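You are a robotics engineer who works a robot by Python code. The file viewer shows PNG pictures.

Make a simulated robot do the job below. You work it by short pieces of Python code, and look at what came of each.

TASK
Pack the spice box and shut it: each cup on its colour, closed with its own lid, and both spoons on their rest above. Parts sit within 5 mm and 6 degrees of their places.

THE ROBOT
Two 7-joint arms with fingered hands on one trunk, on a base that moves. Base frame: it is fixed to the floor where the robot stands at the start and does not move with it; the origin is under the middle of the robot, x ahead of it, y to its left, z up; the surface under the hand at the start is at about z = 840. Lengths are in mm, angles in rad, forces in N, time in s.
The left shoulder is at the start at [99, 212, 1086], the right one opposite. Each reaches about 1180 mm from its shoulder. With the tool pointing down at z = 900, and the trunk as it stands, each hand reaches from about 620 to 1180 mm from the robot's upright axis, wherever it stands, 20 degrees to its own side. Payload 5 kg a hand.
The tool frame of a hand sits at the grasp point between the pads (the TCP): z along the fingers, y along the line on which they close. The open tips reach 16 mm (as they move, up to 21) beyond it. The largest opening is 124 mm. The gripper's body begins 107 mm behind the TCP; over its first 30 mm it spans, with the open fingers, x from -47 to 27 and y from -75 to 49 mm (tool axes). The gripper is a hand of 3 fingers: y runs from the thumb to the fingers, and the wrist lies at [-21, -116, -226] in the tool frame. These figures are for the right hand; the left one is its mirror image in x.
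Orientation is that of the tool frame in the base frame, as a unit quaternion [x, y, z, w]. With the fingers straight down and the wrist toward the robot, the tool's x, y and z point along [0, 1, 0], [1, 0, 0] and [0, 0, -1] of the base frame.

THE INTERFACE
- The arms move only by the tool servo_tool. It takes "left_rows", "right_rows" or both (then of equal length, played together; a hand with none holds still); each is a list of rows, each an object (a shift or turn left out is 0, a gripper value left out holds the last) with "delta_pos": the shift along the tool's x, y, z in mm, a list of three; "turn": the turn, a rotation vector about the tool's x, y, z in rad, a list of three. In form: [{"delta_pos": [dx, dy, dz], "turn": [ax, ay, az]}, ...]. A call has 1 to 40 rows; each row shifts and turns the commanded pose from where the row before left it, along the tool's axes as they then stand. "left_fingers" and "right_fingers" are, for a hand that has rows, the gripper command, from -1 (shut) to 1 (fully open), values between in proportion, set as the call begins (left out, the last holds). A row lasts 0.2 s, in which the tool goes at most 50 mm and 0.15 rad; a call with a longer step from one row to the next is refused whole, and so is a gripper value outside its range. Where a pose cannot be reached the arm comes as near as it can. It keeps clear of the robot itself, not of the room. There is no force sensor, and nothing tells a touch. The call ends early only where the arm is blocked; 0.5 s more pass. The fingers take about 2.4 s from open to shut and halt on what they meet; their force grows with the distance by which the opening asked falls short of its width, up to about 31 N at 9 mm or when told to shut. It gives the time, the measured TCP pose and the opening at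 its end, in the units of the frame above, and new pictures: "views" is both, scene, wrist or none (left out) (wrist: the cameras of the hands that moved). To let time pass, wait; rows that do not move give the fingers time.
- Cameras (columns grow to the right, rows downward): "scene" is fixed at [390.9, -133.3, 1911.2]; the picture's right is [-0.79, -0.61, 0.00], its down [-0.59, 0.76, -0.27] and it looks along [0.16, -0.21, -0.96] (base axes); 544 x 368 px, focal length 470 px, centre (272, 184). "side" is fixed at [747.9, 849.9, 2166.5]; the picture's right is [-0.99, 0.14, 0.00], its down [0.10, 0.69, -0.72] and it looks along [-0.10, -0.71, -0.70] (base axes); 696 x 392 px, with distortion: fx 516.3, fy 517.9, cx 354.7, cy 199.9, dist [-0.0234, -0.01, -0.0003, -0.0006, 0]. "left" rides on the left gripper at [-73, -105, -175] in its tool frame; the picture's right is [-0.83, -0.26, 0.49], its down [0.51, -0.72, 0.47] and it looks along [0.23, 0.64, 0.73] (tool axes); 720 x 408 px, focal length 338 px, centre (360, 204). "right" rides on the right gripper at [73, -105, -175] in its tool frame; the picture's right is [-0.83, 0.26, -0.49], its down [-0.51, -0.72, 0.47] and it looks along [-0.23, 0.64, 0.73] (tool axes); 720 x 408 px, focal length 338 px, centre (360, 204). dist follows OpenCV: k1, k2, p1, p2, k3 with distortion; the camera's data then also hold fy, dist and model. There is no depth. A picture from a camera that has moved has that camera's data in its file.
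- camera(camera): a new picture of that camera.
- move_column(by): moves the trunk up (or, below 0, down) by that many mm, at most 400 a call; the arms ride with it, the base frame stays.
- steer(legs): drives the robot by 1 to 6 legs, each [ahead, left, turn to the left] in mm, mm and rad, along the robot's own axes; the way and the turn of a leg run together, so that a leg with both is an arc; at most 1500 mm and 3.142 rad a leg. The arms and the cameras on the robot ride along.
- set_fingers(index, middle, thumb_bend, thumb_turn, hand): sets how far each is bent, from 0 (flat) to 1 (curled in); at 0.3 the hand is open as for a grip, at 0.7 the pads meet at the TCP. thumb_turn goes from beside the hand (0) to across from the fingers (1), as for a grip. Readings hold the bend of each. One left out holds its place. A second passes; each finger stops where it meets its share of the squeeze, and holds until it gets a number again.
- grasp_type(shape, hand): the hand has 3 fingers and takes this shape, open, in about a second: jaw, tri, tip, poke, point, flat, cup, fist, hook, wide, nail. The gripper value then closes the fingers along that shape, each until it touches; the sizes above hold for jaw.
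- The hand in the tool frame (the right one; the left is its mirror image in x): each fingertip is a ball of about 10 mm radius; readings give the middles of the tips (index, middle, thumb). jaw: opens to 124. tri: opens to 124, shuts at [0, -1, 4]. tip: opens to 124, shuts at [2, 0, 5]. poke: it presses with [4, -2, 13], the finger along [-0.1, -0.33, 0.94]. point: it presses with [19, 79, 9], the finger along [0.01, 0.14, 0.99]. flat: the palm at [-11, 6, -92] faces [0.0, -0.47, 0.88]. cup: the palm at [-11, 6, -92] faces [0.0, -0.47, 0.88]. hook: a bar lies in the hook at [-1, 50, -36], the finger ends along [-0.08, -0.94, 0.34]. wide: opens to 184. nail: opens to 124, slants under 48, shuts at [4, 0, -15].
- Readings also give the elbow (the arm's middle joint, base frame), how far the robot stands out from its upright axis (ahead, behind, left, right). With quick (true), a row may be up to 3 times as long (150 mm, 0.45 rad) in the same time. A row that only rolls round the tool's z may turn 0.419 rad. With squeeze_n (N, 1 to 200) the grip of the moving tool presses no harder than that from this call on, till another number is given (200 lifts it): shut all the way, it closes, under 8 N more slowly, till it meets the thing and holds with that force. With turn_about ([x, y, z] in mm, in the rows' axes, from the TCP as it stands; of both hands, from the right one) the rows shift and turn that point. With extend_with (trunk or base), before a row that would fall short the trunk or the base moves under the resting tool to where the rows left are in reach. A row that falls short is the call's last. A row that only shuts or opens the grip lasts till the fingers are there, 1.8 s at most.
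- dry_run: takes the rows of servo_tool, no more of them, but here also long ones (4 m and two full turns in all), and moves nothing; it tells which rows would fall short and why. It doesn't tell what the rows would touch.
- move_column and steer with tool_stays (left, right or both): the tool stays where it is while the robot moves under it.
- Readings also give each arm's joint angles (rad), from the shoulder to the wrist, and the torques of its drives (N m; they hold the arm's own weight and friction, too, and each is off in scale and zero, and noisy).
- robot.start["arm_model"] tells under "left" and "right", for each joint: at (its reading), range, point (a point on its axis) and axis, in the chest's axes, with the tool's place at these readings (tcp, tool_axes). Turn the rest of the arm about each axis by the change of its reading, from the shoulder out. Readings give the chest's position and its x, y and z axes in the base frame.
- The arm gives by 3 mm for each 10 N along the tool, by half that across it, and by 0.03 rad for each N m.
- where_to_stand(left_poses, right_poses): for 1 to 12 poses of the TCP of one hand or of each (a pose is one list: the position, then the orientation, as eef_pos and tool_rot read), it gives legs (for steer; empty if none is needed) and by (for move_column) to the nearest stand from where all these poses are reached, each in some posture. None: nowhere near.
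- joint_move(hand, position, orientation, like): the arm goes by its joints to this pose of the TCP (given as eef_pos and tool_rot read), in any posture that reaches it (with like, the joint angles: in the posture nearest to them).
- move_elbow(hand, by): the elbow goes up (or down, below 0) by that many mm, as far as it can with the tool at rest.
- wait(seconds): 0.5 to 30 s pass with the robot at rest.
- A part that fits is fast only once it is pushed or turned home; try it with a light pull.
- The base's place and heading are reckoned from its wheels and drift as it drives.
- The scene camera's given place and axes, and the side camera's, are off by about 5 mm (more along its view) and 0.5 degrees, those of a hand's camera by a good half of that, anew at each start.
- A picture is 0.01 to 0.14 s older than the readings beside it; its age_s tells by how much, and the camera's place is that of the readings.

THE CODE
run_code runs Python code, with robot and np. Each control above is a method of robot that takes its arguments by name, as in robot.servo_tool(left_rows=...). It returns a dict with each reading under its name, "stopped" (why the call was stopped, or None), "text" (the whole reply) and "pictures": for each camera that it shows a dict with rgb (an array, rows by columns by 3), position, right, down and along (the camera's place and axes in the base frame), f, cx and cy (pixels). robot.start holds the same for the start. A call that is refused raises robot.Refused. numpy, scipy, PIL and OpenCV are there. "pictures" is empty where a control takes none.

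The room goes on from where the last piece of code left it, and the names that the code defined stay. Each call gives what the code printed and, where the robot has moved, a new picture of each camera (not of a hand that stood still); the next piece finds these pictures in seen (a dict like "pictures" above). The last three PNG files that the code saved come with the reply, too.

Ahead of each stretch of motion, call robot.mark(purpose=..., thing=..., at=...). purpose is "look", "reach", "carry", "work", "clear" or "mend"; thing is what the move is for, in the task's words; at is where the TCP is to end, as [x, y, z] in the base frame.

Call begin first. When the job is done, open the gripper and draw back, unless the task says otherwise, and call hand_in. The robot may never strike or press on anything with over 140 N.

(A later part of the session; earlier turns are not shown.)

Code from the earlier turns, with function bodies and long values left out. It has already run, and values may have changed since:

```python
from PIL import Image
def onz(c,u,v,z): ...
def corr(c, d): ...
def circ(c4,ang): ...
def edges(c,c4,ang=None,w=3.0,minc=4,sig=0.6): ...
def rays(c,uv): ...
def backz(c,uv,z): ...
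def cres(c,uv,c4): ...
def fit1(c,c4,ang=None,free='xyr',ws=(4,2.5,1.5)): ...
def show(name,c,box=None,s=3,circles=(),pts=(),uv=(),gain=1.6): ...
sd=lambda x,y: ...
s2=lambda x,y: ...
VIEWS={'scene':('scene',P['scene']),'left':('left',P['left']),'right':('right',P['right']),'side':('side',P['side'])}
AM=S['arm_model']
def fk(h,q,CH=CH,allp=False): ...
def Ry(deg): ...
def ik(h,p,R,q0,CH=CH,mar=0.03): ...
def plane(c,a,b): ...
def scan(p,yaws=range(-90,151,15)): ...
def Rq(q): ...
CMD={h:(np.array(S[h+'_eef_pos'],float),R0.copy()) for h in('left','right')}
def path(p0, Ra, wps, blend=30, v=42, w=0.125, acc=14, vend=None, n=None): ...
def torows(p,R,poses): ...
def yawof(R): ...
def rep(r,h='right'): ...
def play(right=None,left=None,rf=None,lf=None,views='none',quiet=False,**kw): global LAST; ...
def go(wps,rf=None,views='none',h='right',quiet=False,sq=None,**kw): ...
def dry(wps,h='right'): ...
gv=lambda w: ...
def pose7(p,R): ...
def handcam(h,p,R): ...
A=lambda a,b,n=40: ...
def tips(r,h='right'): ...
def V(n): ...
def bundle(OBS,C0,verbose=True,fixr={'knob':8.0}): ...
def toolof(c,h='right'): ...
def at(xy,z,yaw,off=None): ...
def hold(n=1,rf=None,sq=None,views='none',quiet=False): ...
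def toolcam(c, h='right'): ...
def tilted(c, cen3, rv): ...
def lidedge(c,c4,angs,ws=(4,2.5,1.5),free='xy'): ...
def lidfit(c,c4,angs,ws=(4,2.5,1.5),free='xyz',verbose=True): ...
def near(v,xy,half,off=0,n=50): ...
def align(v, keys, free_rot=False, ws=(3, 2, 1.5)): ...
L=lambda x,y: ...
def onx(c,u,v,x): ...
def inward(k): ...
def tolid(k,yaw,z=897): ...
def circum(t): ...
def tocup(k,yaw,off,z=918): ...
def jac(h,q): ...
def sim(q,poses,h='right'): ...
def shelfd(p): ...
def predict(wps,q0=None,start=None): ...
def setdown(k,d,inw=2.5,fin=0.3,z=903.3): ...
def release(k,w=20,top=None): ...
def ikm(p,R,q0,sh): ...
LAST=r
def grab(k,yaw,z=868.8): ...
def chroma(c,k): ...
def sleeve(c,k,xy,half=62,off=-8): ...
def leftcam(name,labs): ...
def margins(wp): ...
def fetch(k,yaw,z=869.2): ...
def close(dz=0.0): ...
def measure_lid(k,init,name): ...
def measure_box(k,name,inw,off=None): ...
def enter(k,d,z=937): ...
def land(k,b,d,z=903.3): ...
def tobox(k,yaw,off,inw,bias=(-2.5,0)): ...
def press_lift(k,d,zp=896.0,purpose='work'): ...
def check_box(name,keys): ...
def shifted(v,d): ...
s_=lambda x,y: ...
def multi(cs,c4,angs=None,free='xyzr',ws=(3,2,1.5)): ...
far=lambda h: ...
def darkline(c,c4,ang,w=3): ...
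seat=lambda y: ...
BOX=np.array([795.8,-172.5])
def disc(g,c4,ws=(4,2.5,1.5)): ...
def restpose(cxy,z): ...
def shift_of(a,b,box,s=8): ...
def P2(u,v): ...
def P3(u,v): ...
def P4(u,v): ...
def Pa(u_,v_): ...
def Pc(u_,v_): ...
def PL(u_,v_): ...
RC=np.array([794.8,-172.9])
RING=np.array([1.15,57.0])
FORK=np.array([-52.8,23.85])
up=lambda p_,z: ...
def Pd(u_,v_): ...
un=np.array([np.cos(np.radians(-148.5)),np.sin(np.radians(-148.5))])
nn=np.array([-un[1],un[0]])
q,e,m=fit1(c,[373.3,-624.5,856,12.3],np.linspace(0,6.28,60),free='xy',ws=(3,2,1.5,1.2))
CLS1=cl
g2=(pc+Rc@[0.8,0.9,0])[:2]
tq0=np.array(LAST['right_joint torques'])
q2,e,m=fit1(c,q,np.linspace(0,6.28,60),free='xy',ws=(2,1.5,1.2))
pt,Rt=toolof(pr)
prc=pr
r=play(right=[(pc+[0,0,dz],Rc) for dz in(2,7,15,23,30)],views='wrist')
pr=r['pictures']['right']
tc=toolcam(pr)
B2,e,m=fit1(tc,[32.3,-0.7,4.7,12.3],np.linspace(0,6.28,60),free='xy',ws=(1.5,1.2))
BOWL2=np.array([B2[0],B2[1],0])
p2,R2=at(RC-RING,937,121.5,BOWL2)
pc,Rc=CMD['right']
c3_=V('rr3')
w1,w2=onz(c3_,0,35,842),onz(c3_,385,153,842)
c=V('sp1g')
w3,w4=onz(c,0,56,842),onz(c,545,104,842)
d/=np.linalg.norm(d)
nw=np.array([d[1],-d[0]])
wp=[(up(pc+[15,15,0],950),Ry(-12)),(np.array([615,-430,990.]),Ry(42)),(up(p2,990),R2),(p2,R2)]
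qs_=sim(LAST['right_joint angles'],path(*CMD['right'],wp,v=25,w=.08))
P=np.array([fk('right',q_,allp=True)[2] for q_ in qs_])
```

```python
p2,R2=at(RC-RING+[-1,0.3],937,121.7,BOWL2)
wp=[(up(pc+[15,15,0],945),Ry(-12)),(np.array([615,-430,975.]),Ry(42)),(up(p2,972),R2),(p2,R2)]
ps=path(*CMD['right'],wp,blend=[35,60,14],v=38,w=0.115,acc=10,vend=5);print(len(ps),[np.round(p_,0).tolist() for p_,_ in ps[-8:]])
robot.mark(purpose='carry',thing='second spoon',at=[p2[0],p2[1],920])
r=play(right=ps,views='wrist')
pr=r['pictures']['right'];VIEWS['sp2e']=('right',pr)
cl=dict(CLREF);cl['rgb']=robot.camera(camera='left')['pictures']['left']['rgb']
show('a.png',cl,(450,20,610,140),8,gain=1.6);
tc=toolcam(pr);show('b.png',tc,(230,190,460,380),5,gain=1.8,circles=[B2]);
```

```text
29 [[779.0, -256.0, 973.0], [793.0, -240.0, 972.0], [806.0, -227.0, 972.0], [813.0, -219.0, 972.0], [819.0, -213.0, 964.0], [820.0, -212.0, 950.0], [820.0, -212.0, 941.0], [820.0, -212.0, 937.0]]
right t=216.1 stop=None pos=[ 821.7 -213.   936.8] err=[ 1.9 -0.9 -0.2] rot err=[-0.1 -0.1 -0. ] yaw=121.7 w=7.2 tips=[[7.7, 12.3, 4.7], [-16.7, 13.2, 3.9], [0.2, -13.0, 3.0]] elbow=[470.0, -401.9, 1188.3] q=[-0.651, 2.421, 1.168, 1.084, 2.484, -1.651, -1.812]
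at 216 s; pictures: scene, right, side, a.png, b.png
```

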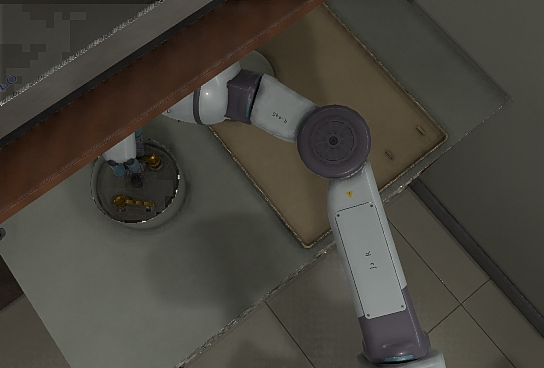

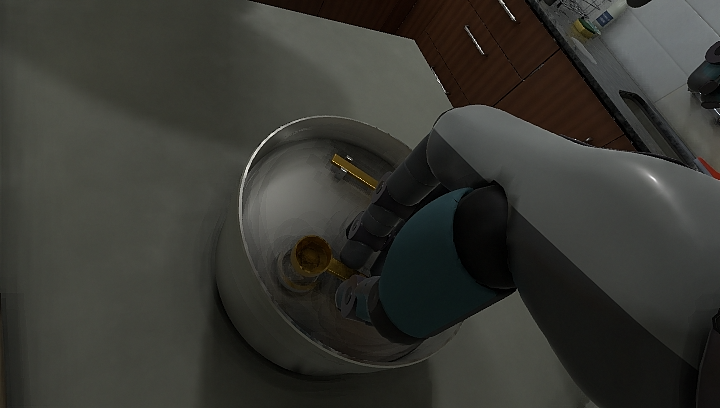

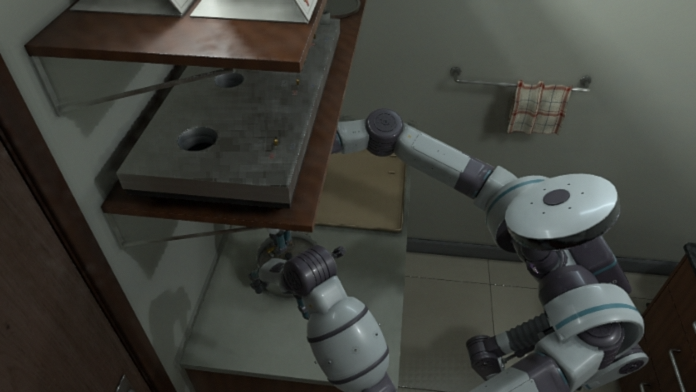

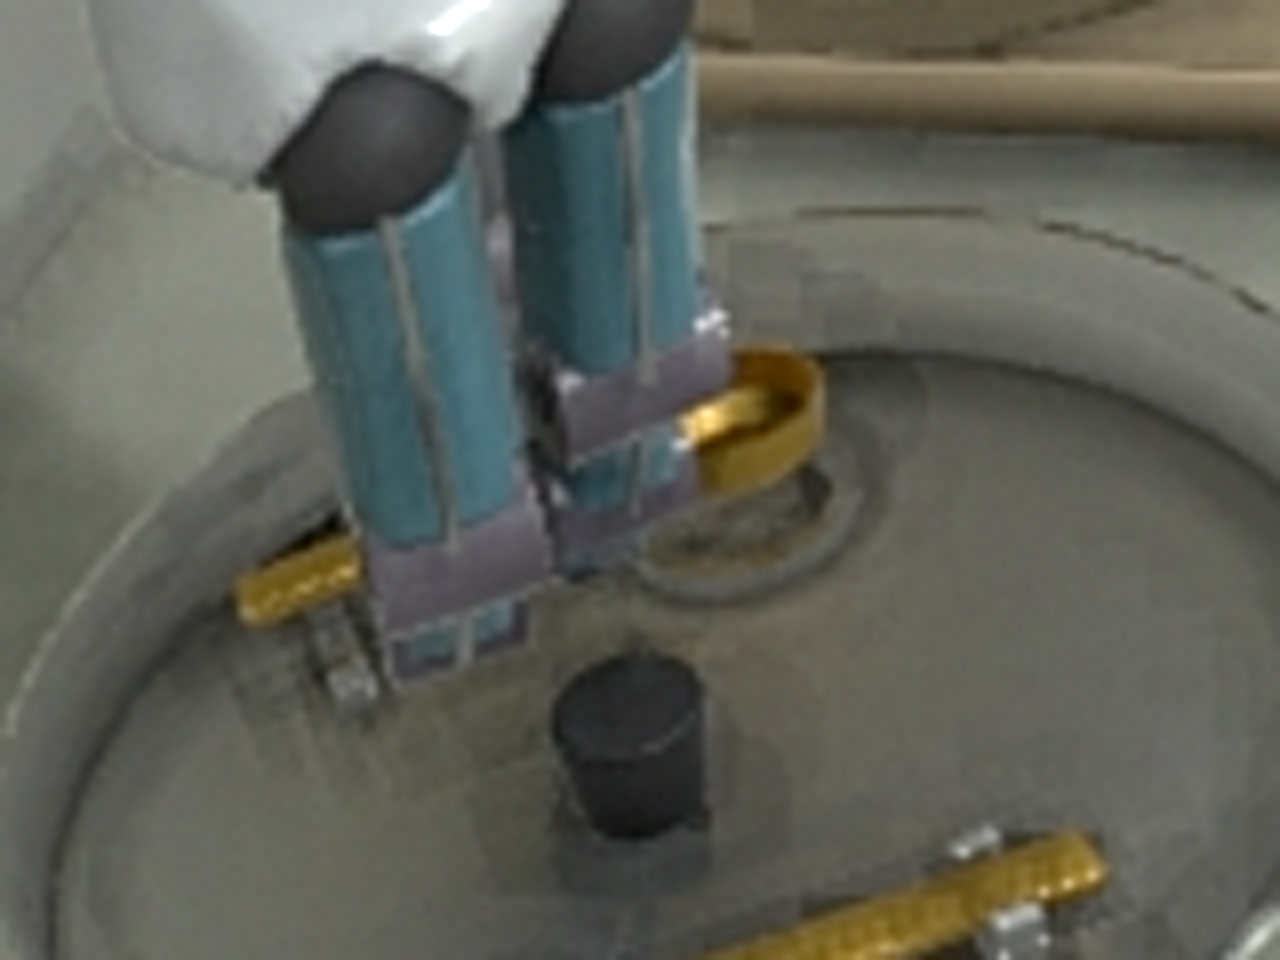

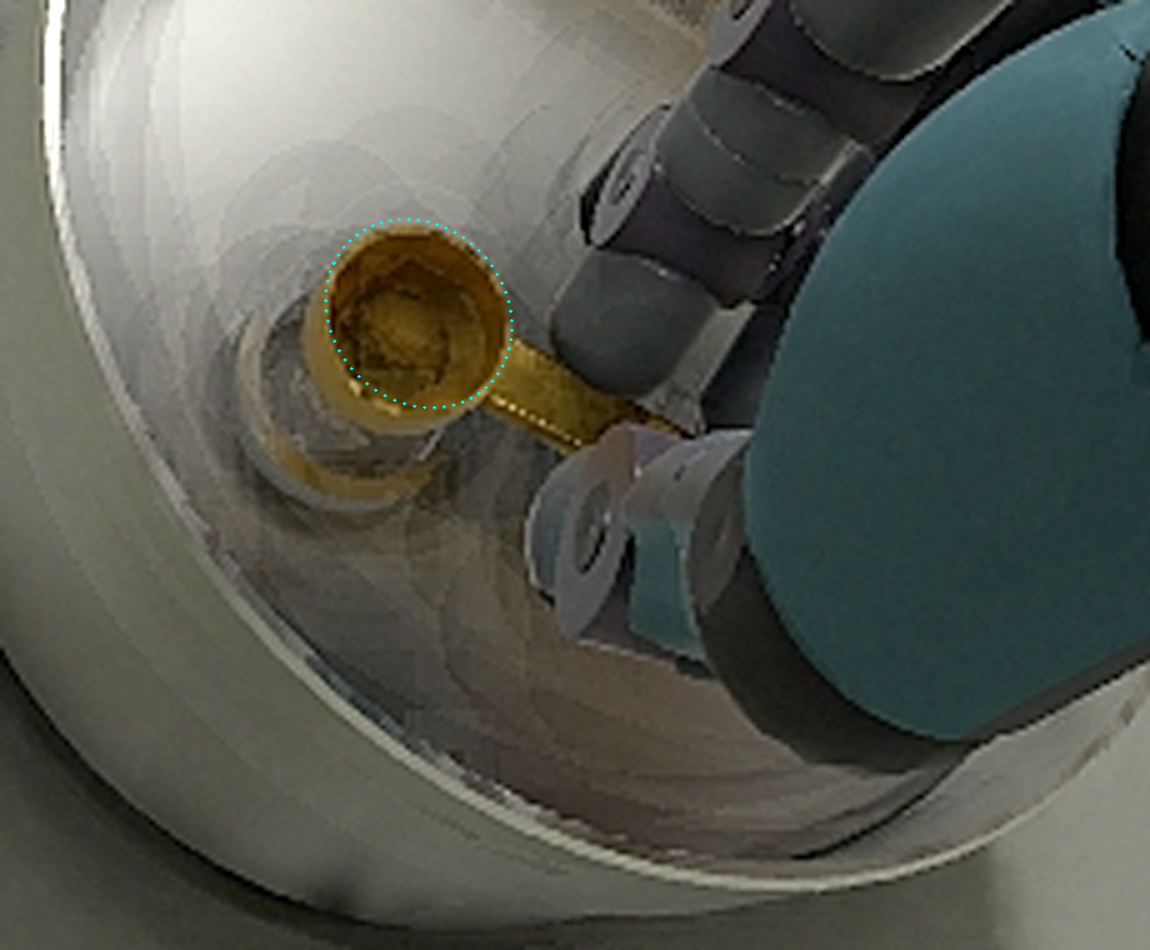

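```python
c=V('sp2e');pt,Rt=toolof(pr);tc=toolcam(pr)
B2n,e,m=fit1(tc,B2,np.linspace(0,6.28,60),free='xy',ws=(1.5,1.2));print('bowl in tool',B2n,len(e),m,shift_of(VIEWS['sp2d'][1],pr,(293,236,328,272)))
bw=pt+Rt@B2n[:3];print('tool',pt,'bowl',bw)
rs=[]
for rr_,z_ in((13.4,909.5),(17.8,909.5)):
    g0=bw[:2]+(Rt@[-2,0,0])[:2]
    ri,e,m=fit1(c,[*g0,z_,rr_],near(c,bw,80),free='xy',ws=(2.5,1.5));print('now',ri,len(e),m,'bowl-ring',bw[:2]-ri[:2],'in tool',Rt.T@np.r_[bw[:2]-ri[:2],0]);rs.append(ri)
qb,eb,mb=fit1(c,[*BOX,932.3,96.5],np.linspace(0,6.28,160),free='xy',ws=(4,2,1.5));print('rim',qb,len(eb),mb,' bowl-ring via rim',bw[:2]-(qb[:2]-BOX+RC-RING))
def Pe(u_,v_): return (450+u_/8,20+v_/8)
bl,e,m=fit1(cl,[*(RC-RING),932.5,12.3],A(-200,-60,40),free='xy',ws=(2.5,1.5));print('left bowl',bl,len(e),m,bl[:2]-RC+RING)
for q_ in[(236,583),(248,628),(352,535),(360,588)]:
    w_=onz(cl,*Pe(*q_),931.7)[:2]-RC+RING;print(q_,round(-w_@un,1),round(-w_@nn,1))
a=show(None,c,(262,225,340,300),10,gain=1.6,circles=rs);b=show(None,c,(315,135,390,210),10,gain=1.6,pts=[[*(qb[:2]-BOX+RC+FORK+k*7.35*nn),918] for k in(-1,1)])
Image.fromarray(np.hstack([a,b[:750]])).save('a.png')
show('b.png',cl,(470,50,570,115),13,gain=1.6,circles=[bl],pts=[[*(RC-FORK+k*7.35*nn),918.5] for k in(-1,1)]+[[*(RC-RING-76.5*un+k*4*nn),931.7] for k in(-1,1)]);
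```

```text
bowl in tool [31.7 -1.5  4.7 12.3] 33 0.25981068406776614 ([0.75, 0.62], 0.21)
tool [ 820.4 -213.6  937.2] bowl [ 794.2 -231.5  932.4]
now [ 794.2 -231.   909.5   13.4] 43 0.1761039789475086 bowl-ring [-0.  -0.5] in tool [ 0.3 -0.4  0. ]
now [ 795.2 -230.2  909.5   17.8] 26 0.43045430646310245 bowl-ring [-1.  -1.3] in tool [ 1.6 -0.6 -0. ]
rim [ 796.8 -173.2  932.3   96.5] 78 0.28034928669953374  bowl-ring via rim [-0.4 -0.9]
left bowl [ 792.  -227.3  932.5   12.3] 30 0.15998061739838912 [-1.7  2.6]
(236, 583) 75.2 -7.4
(248, 628) 76.1 3.8
(352, 535) 56.2 -6.7
(360, 588) 58.3 5.7
at 216 s; pictures: a.png, b.png
```

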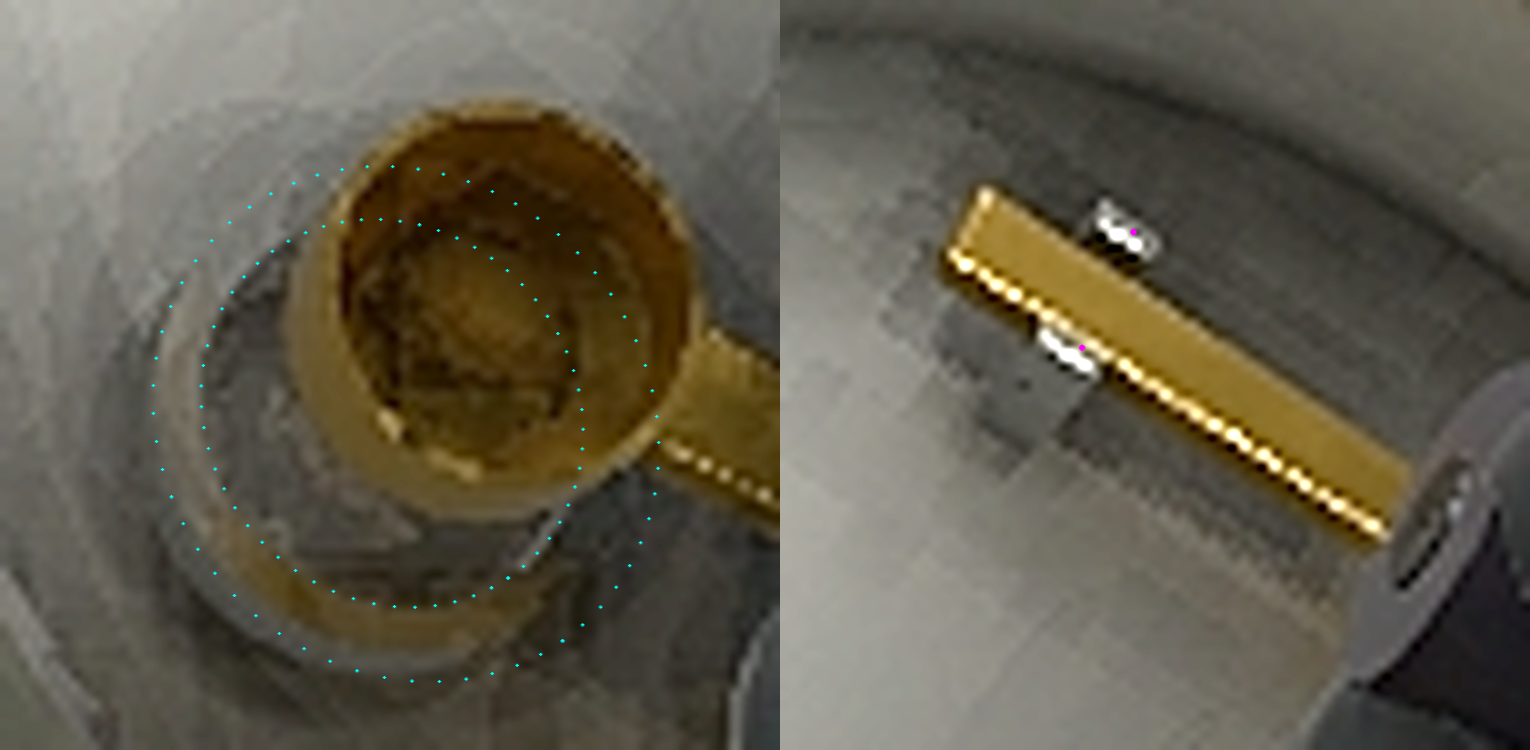

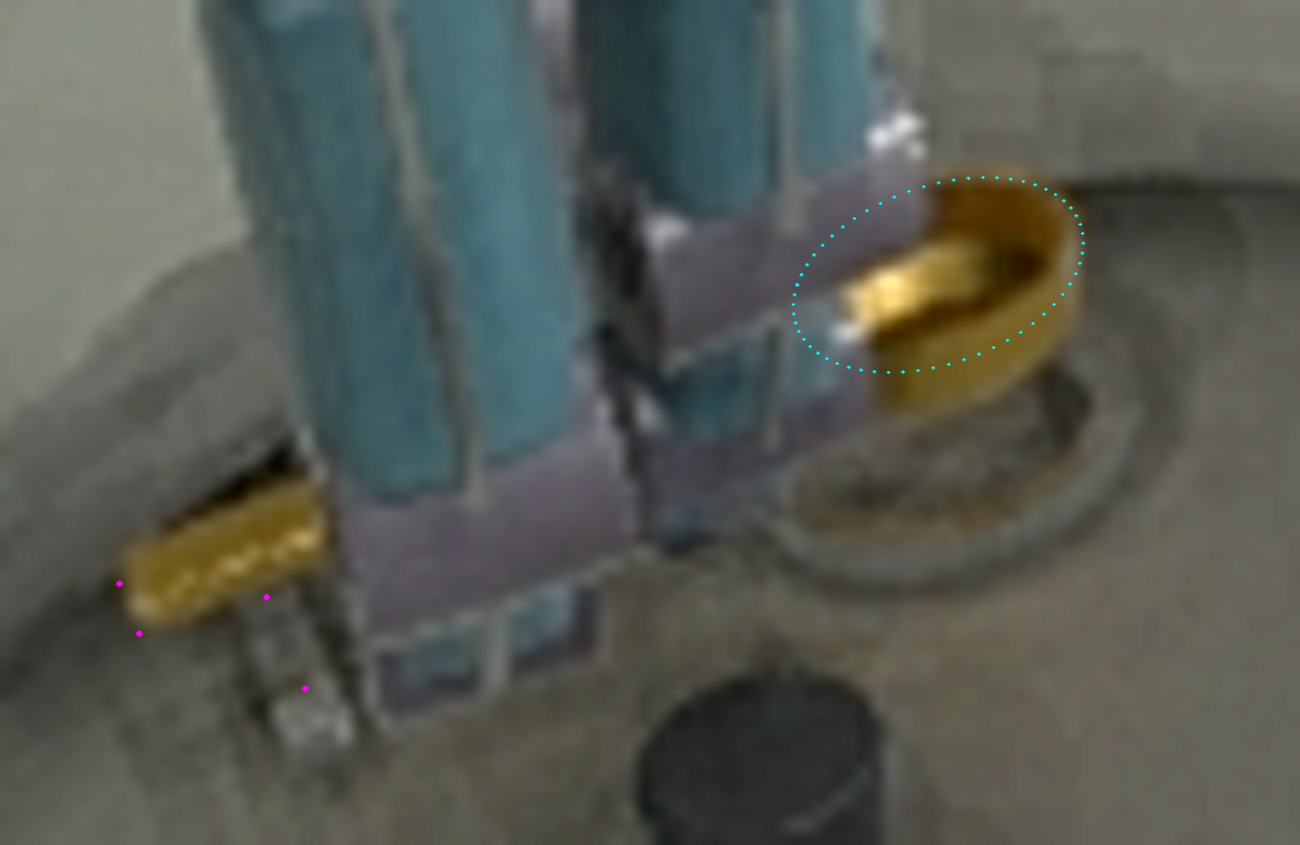

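```python
ims=[show(None,toolcam(VIEWS[n][1]),(318,245,378,295),11,gain=g_) for n,g_ in(('sp1e',2.2),('sp2d',2.2),('sp2e',2.0))]
Image.fromarray(np.hstack(ims)).save('a.png')
VIEWS['sX']=('scene',robot.camera(camera='scene')['pictures']['scene'])
show('b.png',V('sX'),(90,125,190,225),9,gain=1.6);
print(cl['position'])
```

```text
[ 679.5  128.7 1275. ]
at 216 s; pictures: a.png, b.png
```

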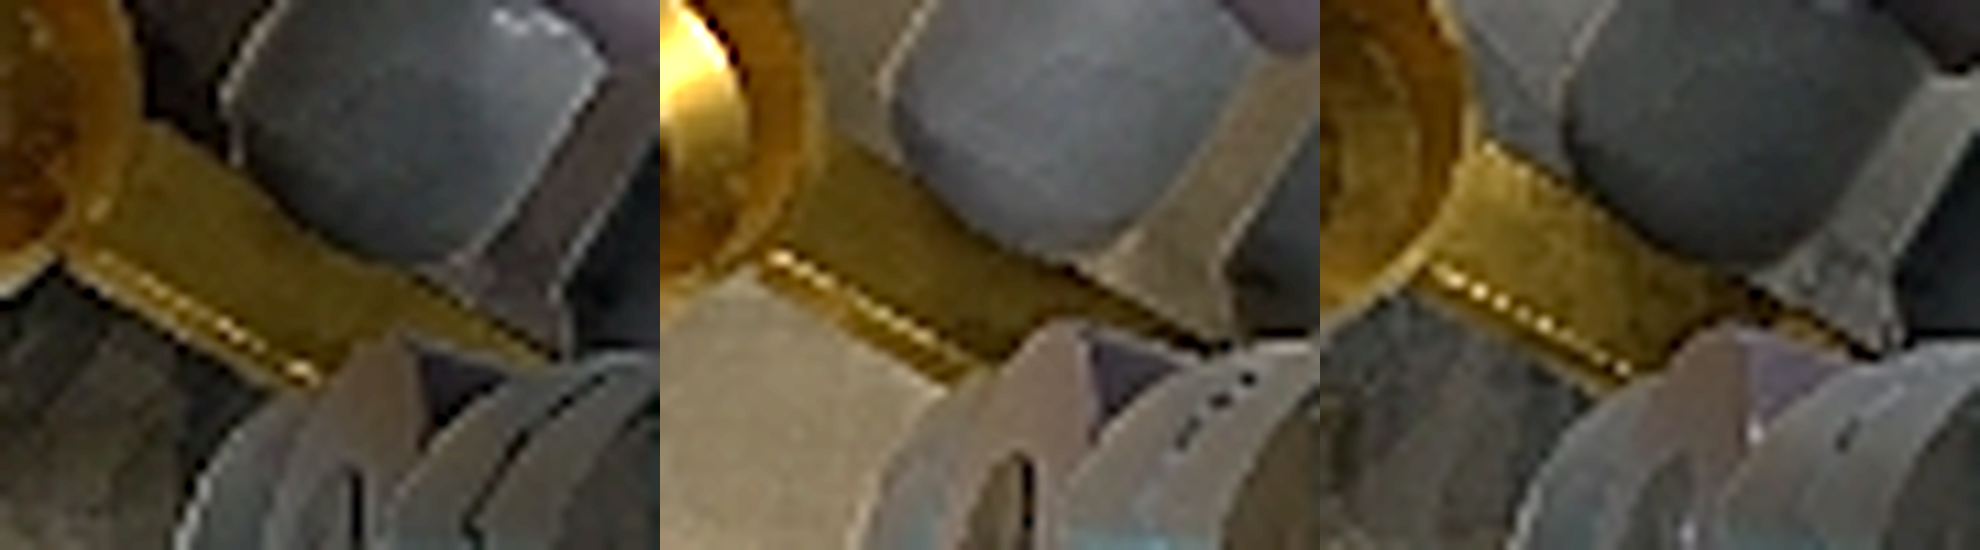

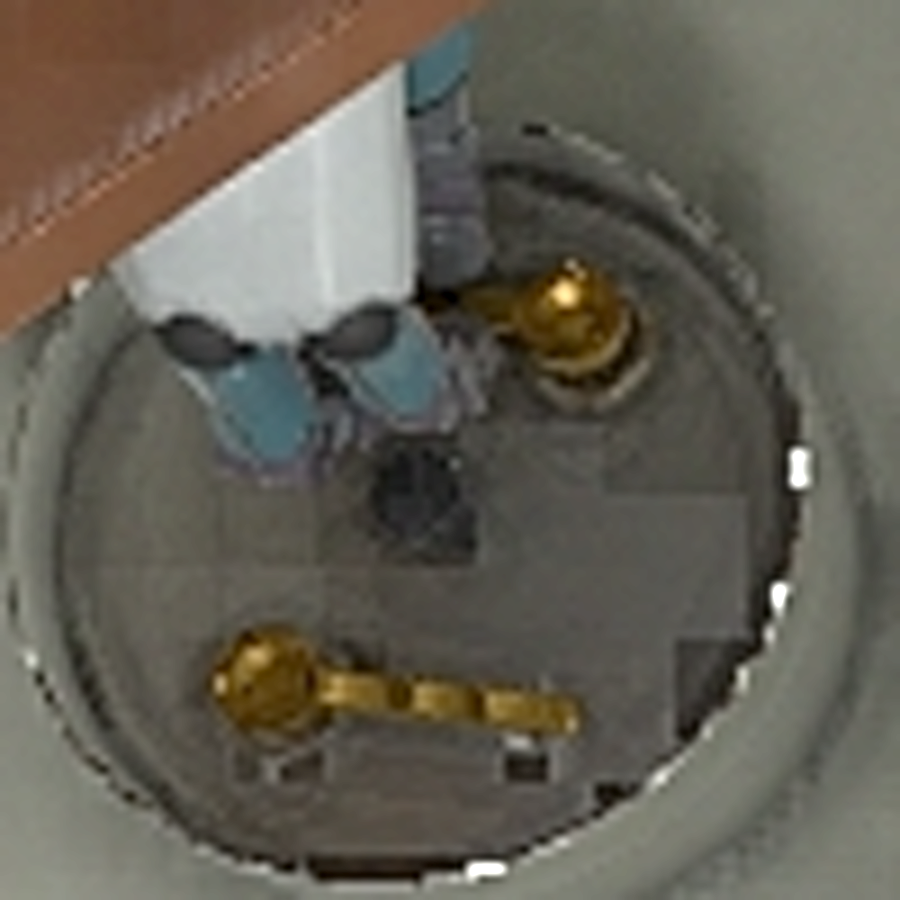

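```python
pc,Rc=CMD['right'];g2=(pc+Rc@[-0.3,0.6,0])[:2]
tq0=np.array(LAST['right_joint torques'])
r=go([(np.array([*g2,930.]),Rc),(np.array([*g2,920.3]),Rc)],v=5,acc=3,vend=1.2,blend=2,views='wrist')
print(np.array(r['right_joint torques'])-tq0)
prp=pr;pr=r['pictures']['right'];VIEWS['sp2f']=('right',pr)
print(shift_of(prp,pr,(296,238,328,270)))
cl=dict(CLREF);cl['rgb']=robot.camera(camera='left')['pictures']['left']['rgb']
show('a.png',cl,(470,55,570,120),13,gain=1.6,pts=[[*(RC-FORK+k*7.35*nn),918.5] for k in(-1,1)]);
tc=toolcam(pr);show('b.png',tc,(250,190,430,360),6,gain=1.7,circles=[B2n]);
```

```text
right t=217.4 stop=None pos=[ 819.2 -212.6  923.1] err=[-0.6 -1.2  2.8] rot err=[-0.  -0.3 -0.1] yaw=121.6 w=7.1 tips=[[7.7, 12.3, 4.7], [-14.4, 12.8, 4.9], [0.2, -13.0, 3.0]] elbow=[469.4, -403.3, 1181.7] q=[-0.667, 2.417, 1.166, 1.093, 2.48, -1.632, -1.819]
[-4.1  0.  -1.3  1.  -0.6  0.2 -0. ]
([0.0, 1.12], 0.84)
at 217 s; pictures: scene, right, side, a.png, b.png
```

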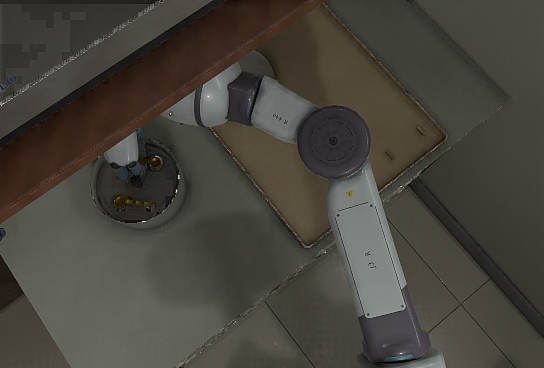

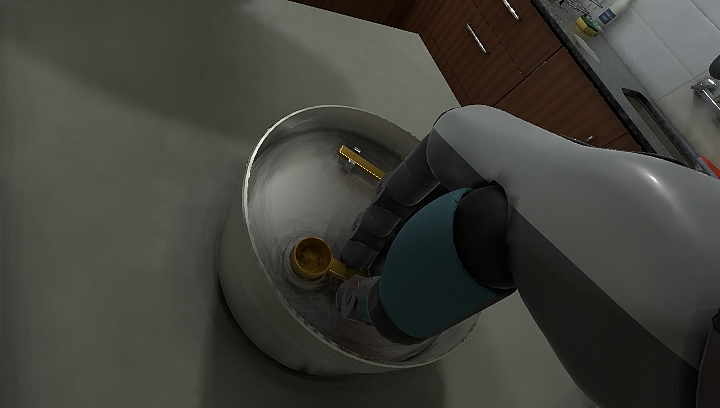

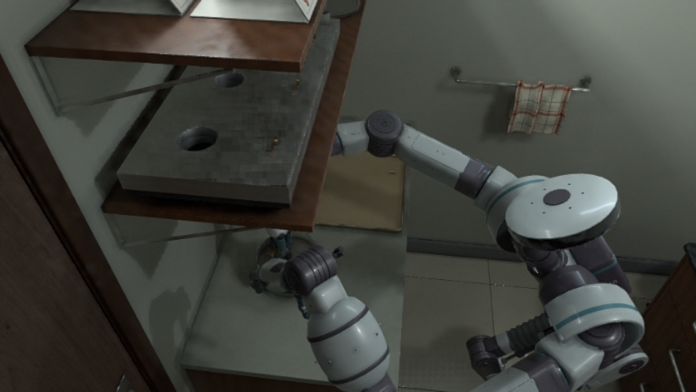

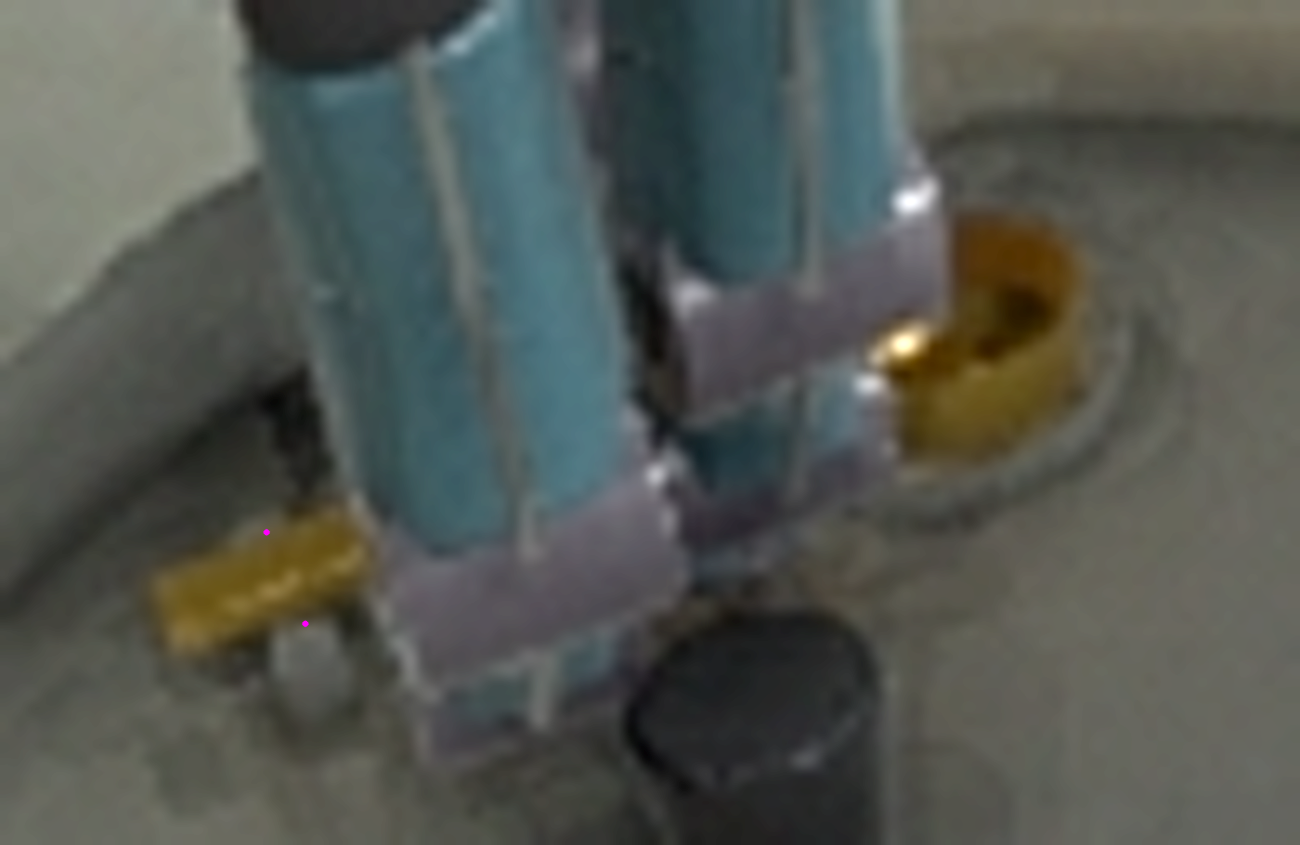

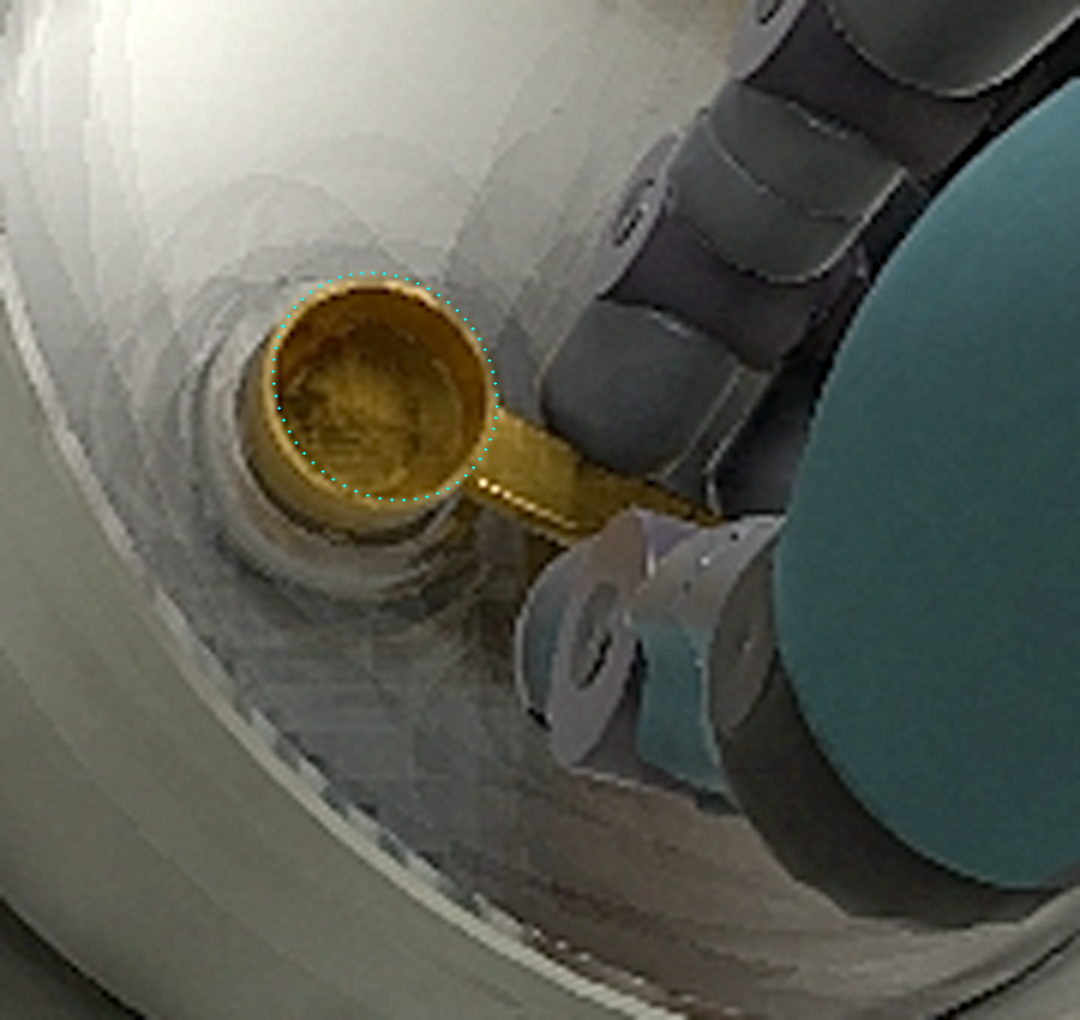

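```python
def Pf(u_,v_): return (470+u_/13,55+v_/13)
for z_ in(916,918,920,922):
    out=[]
    for q_ in[(152,583),(178,655),(335,508),(370,575),(238,603),(355,552)]:
        w_=onz(cl,*Pf(*q_),z_)[:2]-RC+RING;out.append((round(-w_@un,1),round(-w_@nn,1)))
    print(z_,[(float(a_),float(b_)) for a_,b_ in out])
a=show(None,cl,(476,85,512,120),20,gain=1.7);b=show(None,CLS1,(476,85,512,120),20,gain=1.7)
Image.fromarray(np.hstack([a,b])).save('a.png')
c=V('sp2f');pt,Rt=toolof(pr);print(pt)
qb,eb,mb=fit1(c,[*BOX,932.3,96.5],np.linspace(0,6.28,160),free='xyz',ws=(4,2,1.5));print('rim',qb,len(eb),mb,'tool above rim',pt[2]-qb[2])
for n in('sp1f','sp1e','sp2e','rr2'):
    c_=V(n);p_,_=toolof(VIEWS[n][1]);qb,eb,mb=fit1(c_,[*BOX,932.3,96.5],np.linspace(0,6.28,160),free='xyz',ws=(4,2,1.5));print(n,qb,len(eb),round(mb,2),'tool above rim',p_[2]-qb[2])
ims=[show(None,toolcam(VIEWS[n][1]),(275,225,365,305),8,gain=g_) for n,g_ in(('sp1f',2.2),('sp2f',1.8))]
Image.fromarray(np.hstack(ims)).save('b.png')
```

```text
916 [(75.2, -9.7), (75.5, 1.8), (56.2, -9.2), (55.8, 2.0), (68.3, -1.8), (56.2, -1.9)]
918 [(75.3, -7.6), (75.6, 3.8), (56.4, -7.1), (56.0, 4.1), (68.4, 0.2), (56.4, 0.1)]
920 [(75.4, -5.5), (75.6, 5.9), (56.6, -5.0), (56.1, 6.1), (68.5, 2.3), (56.6, 2.1)]
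922 [(75.5, -3.5), (75.7, 7.9), (56.8, -2.9), (56.3, 8.1), (68.6, 4.3), (56.8, 4.2)]
[ 817.6 -211.8  924.2]
rim [ 794.6 -171.2  930.6   96.5] 86 0.2562499340437007 tool above rim -6.381203399643027
sp1f [ 793.8 -173.   929.4   96.5] 85 0.32 tool above rim -8.53577885141965
sp1e [ 794.8 -173.4  930.6   96.5] 87 0.35 tool above rim 6.763029211487037
sp2e [ 796.7 -171.8  929.2   96.5] 81 0.32 tool above rim 7.940187188460527
rr2 [ 793.5 -173.3  930.4   96.5] 72 0.26 tool above rim -9.1652418962625
at 217 s; pictures: a.png, b.png
```

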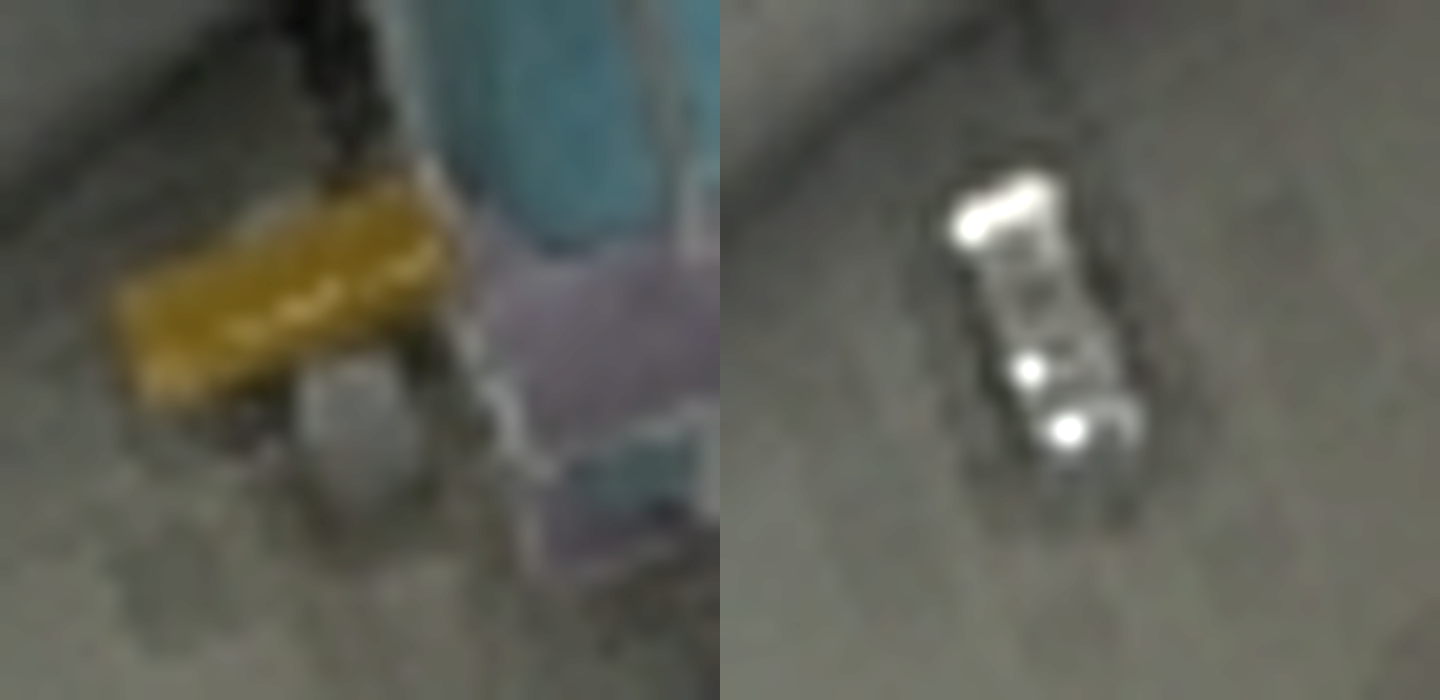

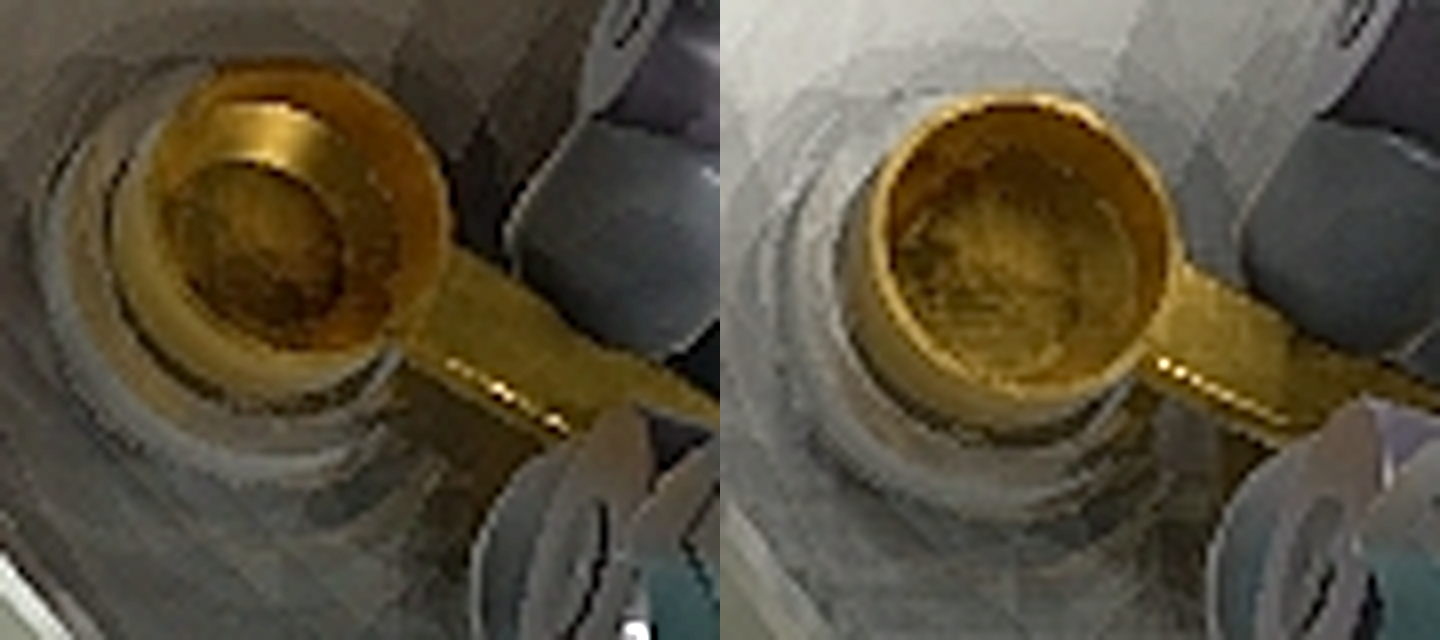

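```python
pc,Rc=CMD['right']
robot.mark(purpose='clear',thing='second spoon',at=[pc[0],pc[1],pc[2]+48])
r=play(right=[(pc+[0,0,dz],Rc) for dz in(1,2,5,11,22,37,48)],rf=gv(19),views='wrist')
pr=r['pictures']['right'];VIEWS['sp2g']=('right',pr)
cl=dict(CLREF);cl['rgb']=robot.camera(camera='left')['pictures']['left']['rgb']
show('a.png',cl,(470,55,570,120),13,gain=1.6);
show('b.png',V('sp2g'),(220,150,430,380),5,gain=1.6);
```

```text
right t=219.2 stop=None pos=[ 818.2 -212.6  968.2] err=[-1.6 -1.2 -0.1] rot err=[-0.  -0.3 -0.1] yaw=121.6 w=18.8 tips=[[8.2, 17.7, 4.7], [-15.6, 18.8, 4.8], [-0.1, -20.6, 3.8]] elbow=[464.8, -401.2, 1200.7] q=[-0.618, 2.424, 1.176, 1.077, 2.494, -1.684, -1.787]
at 219 s; pictures: scene, right, side, a.png, b.png
```

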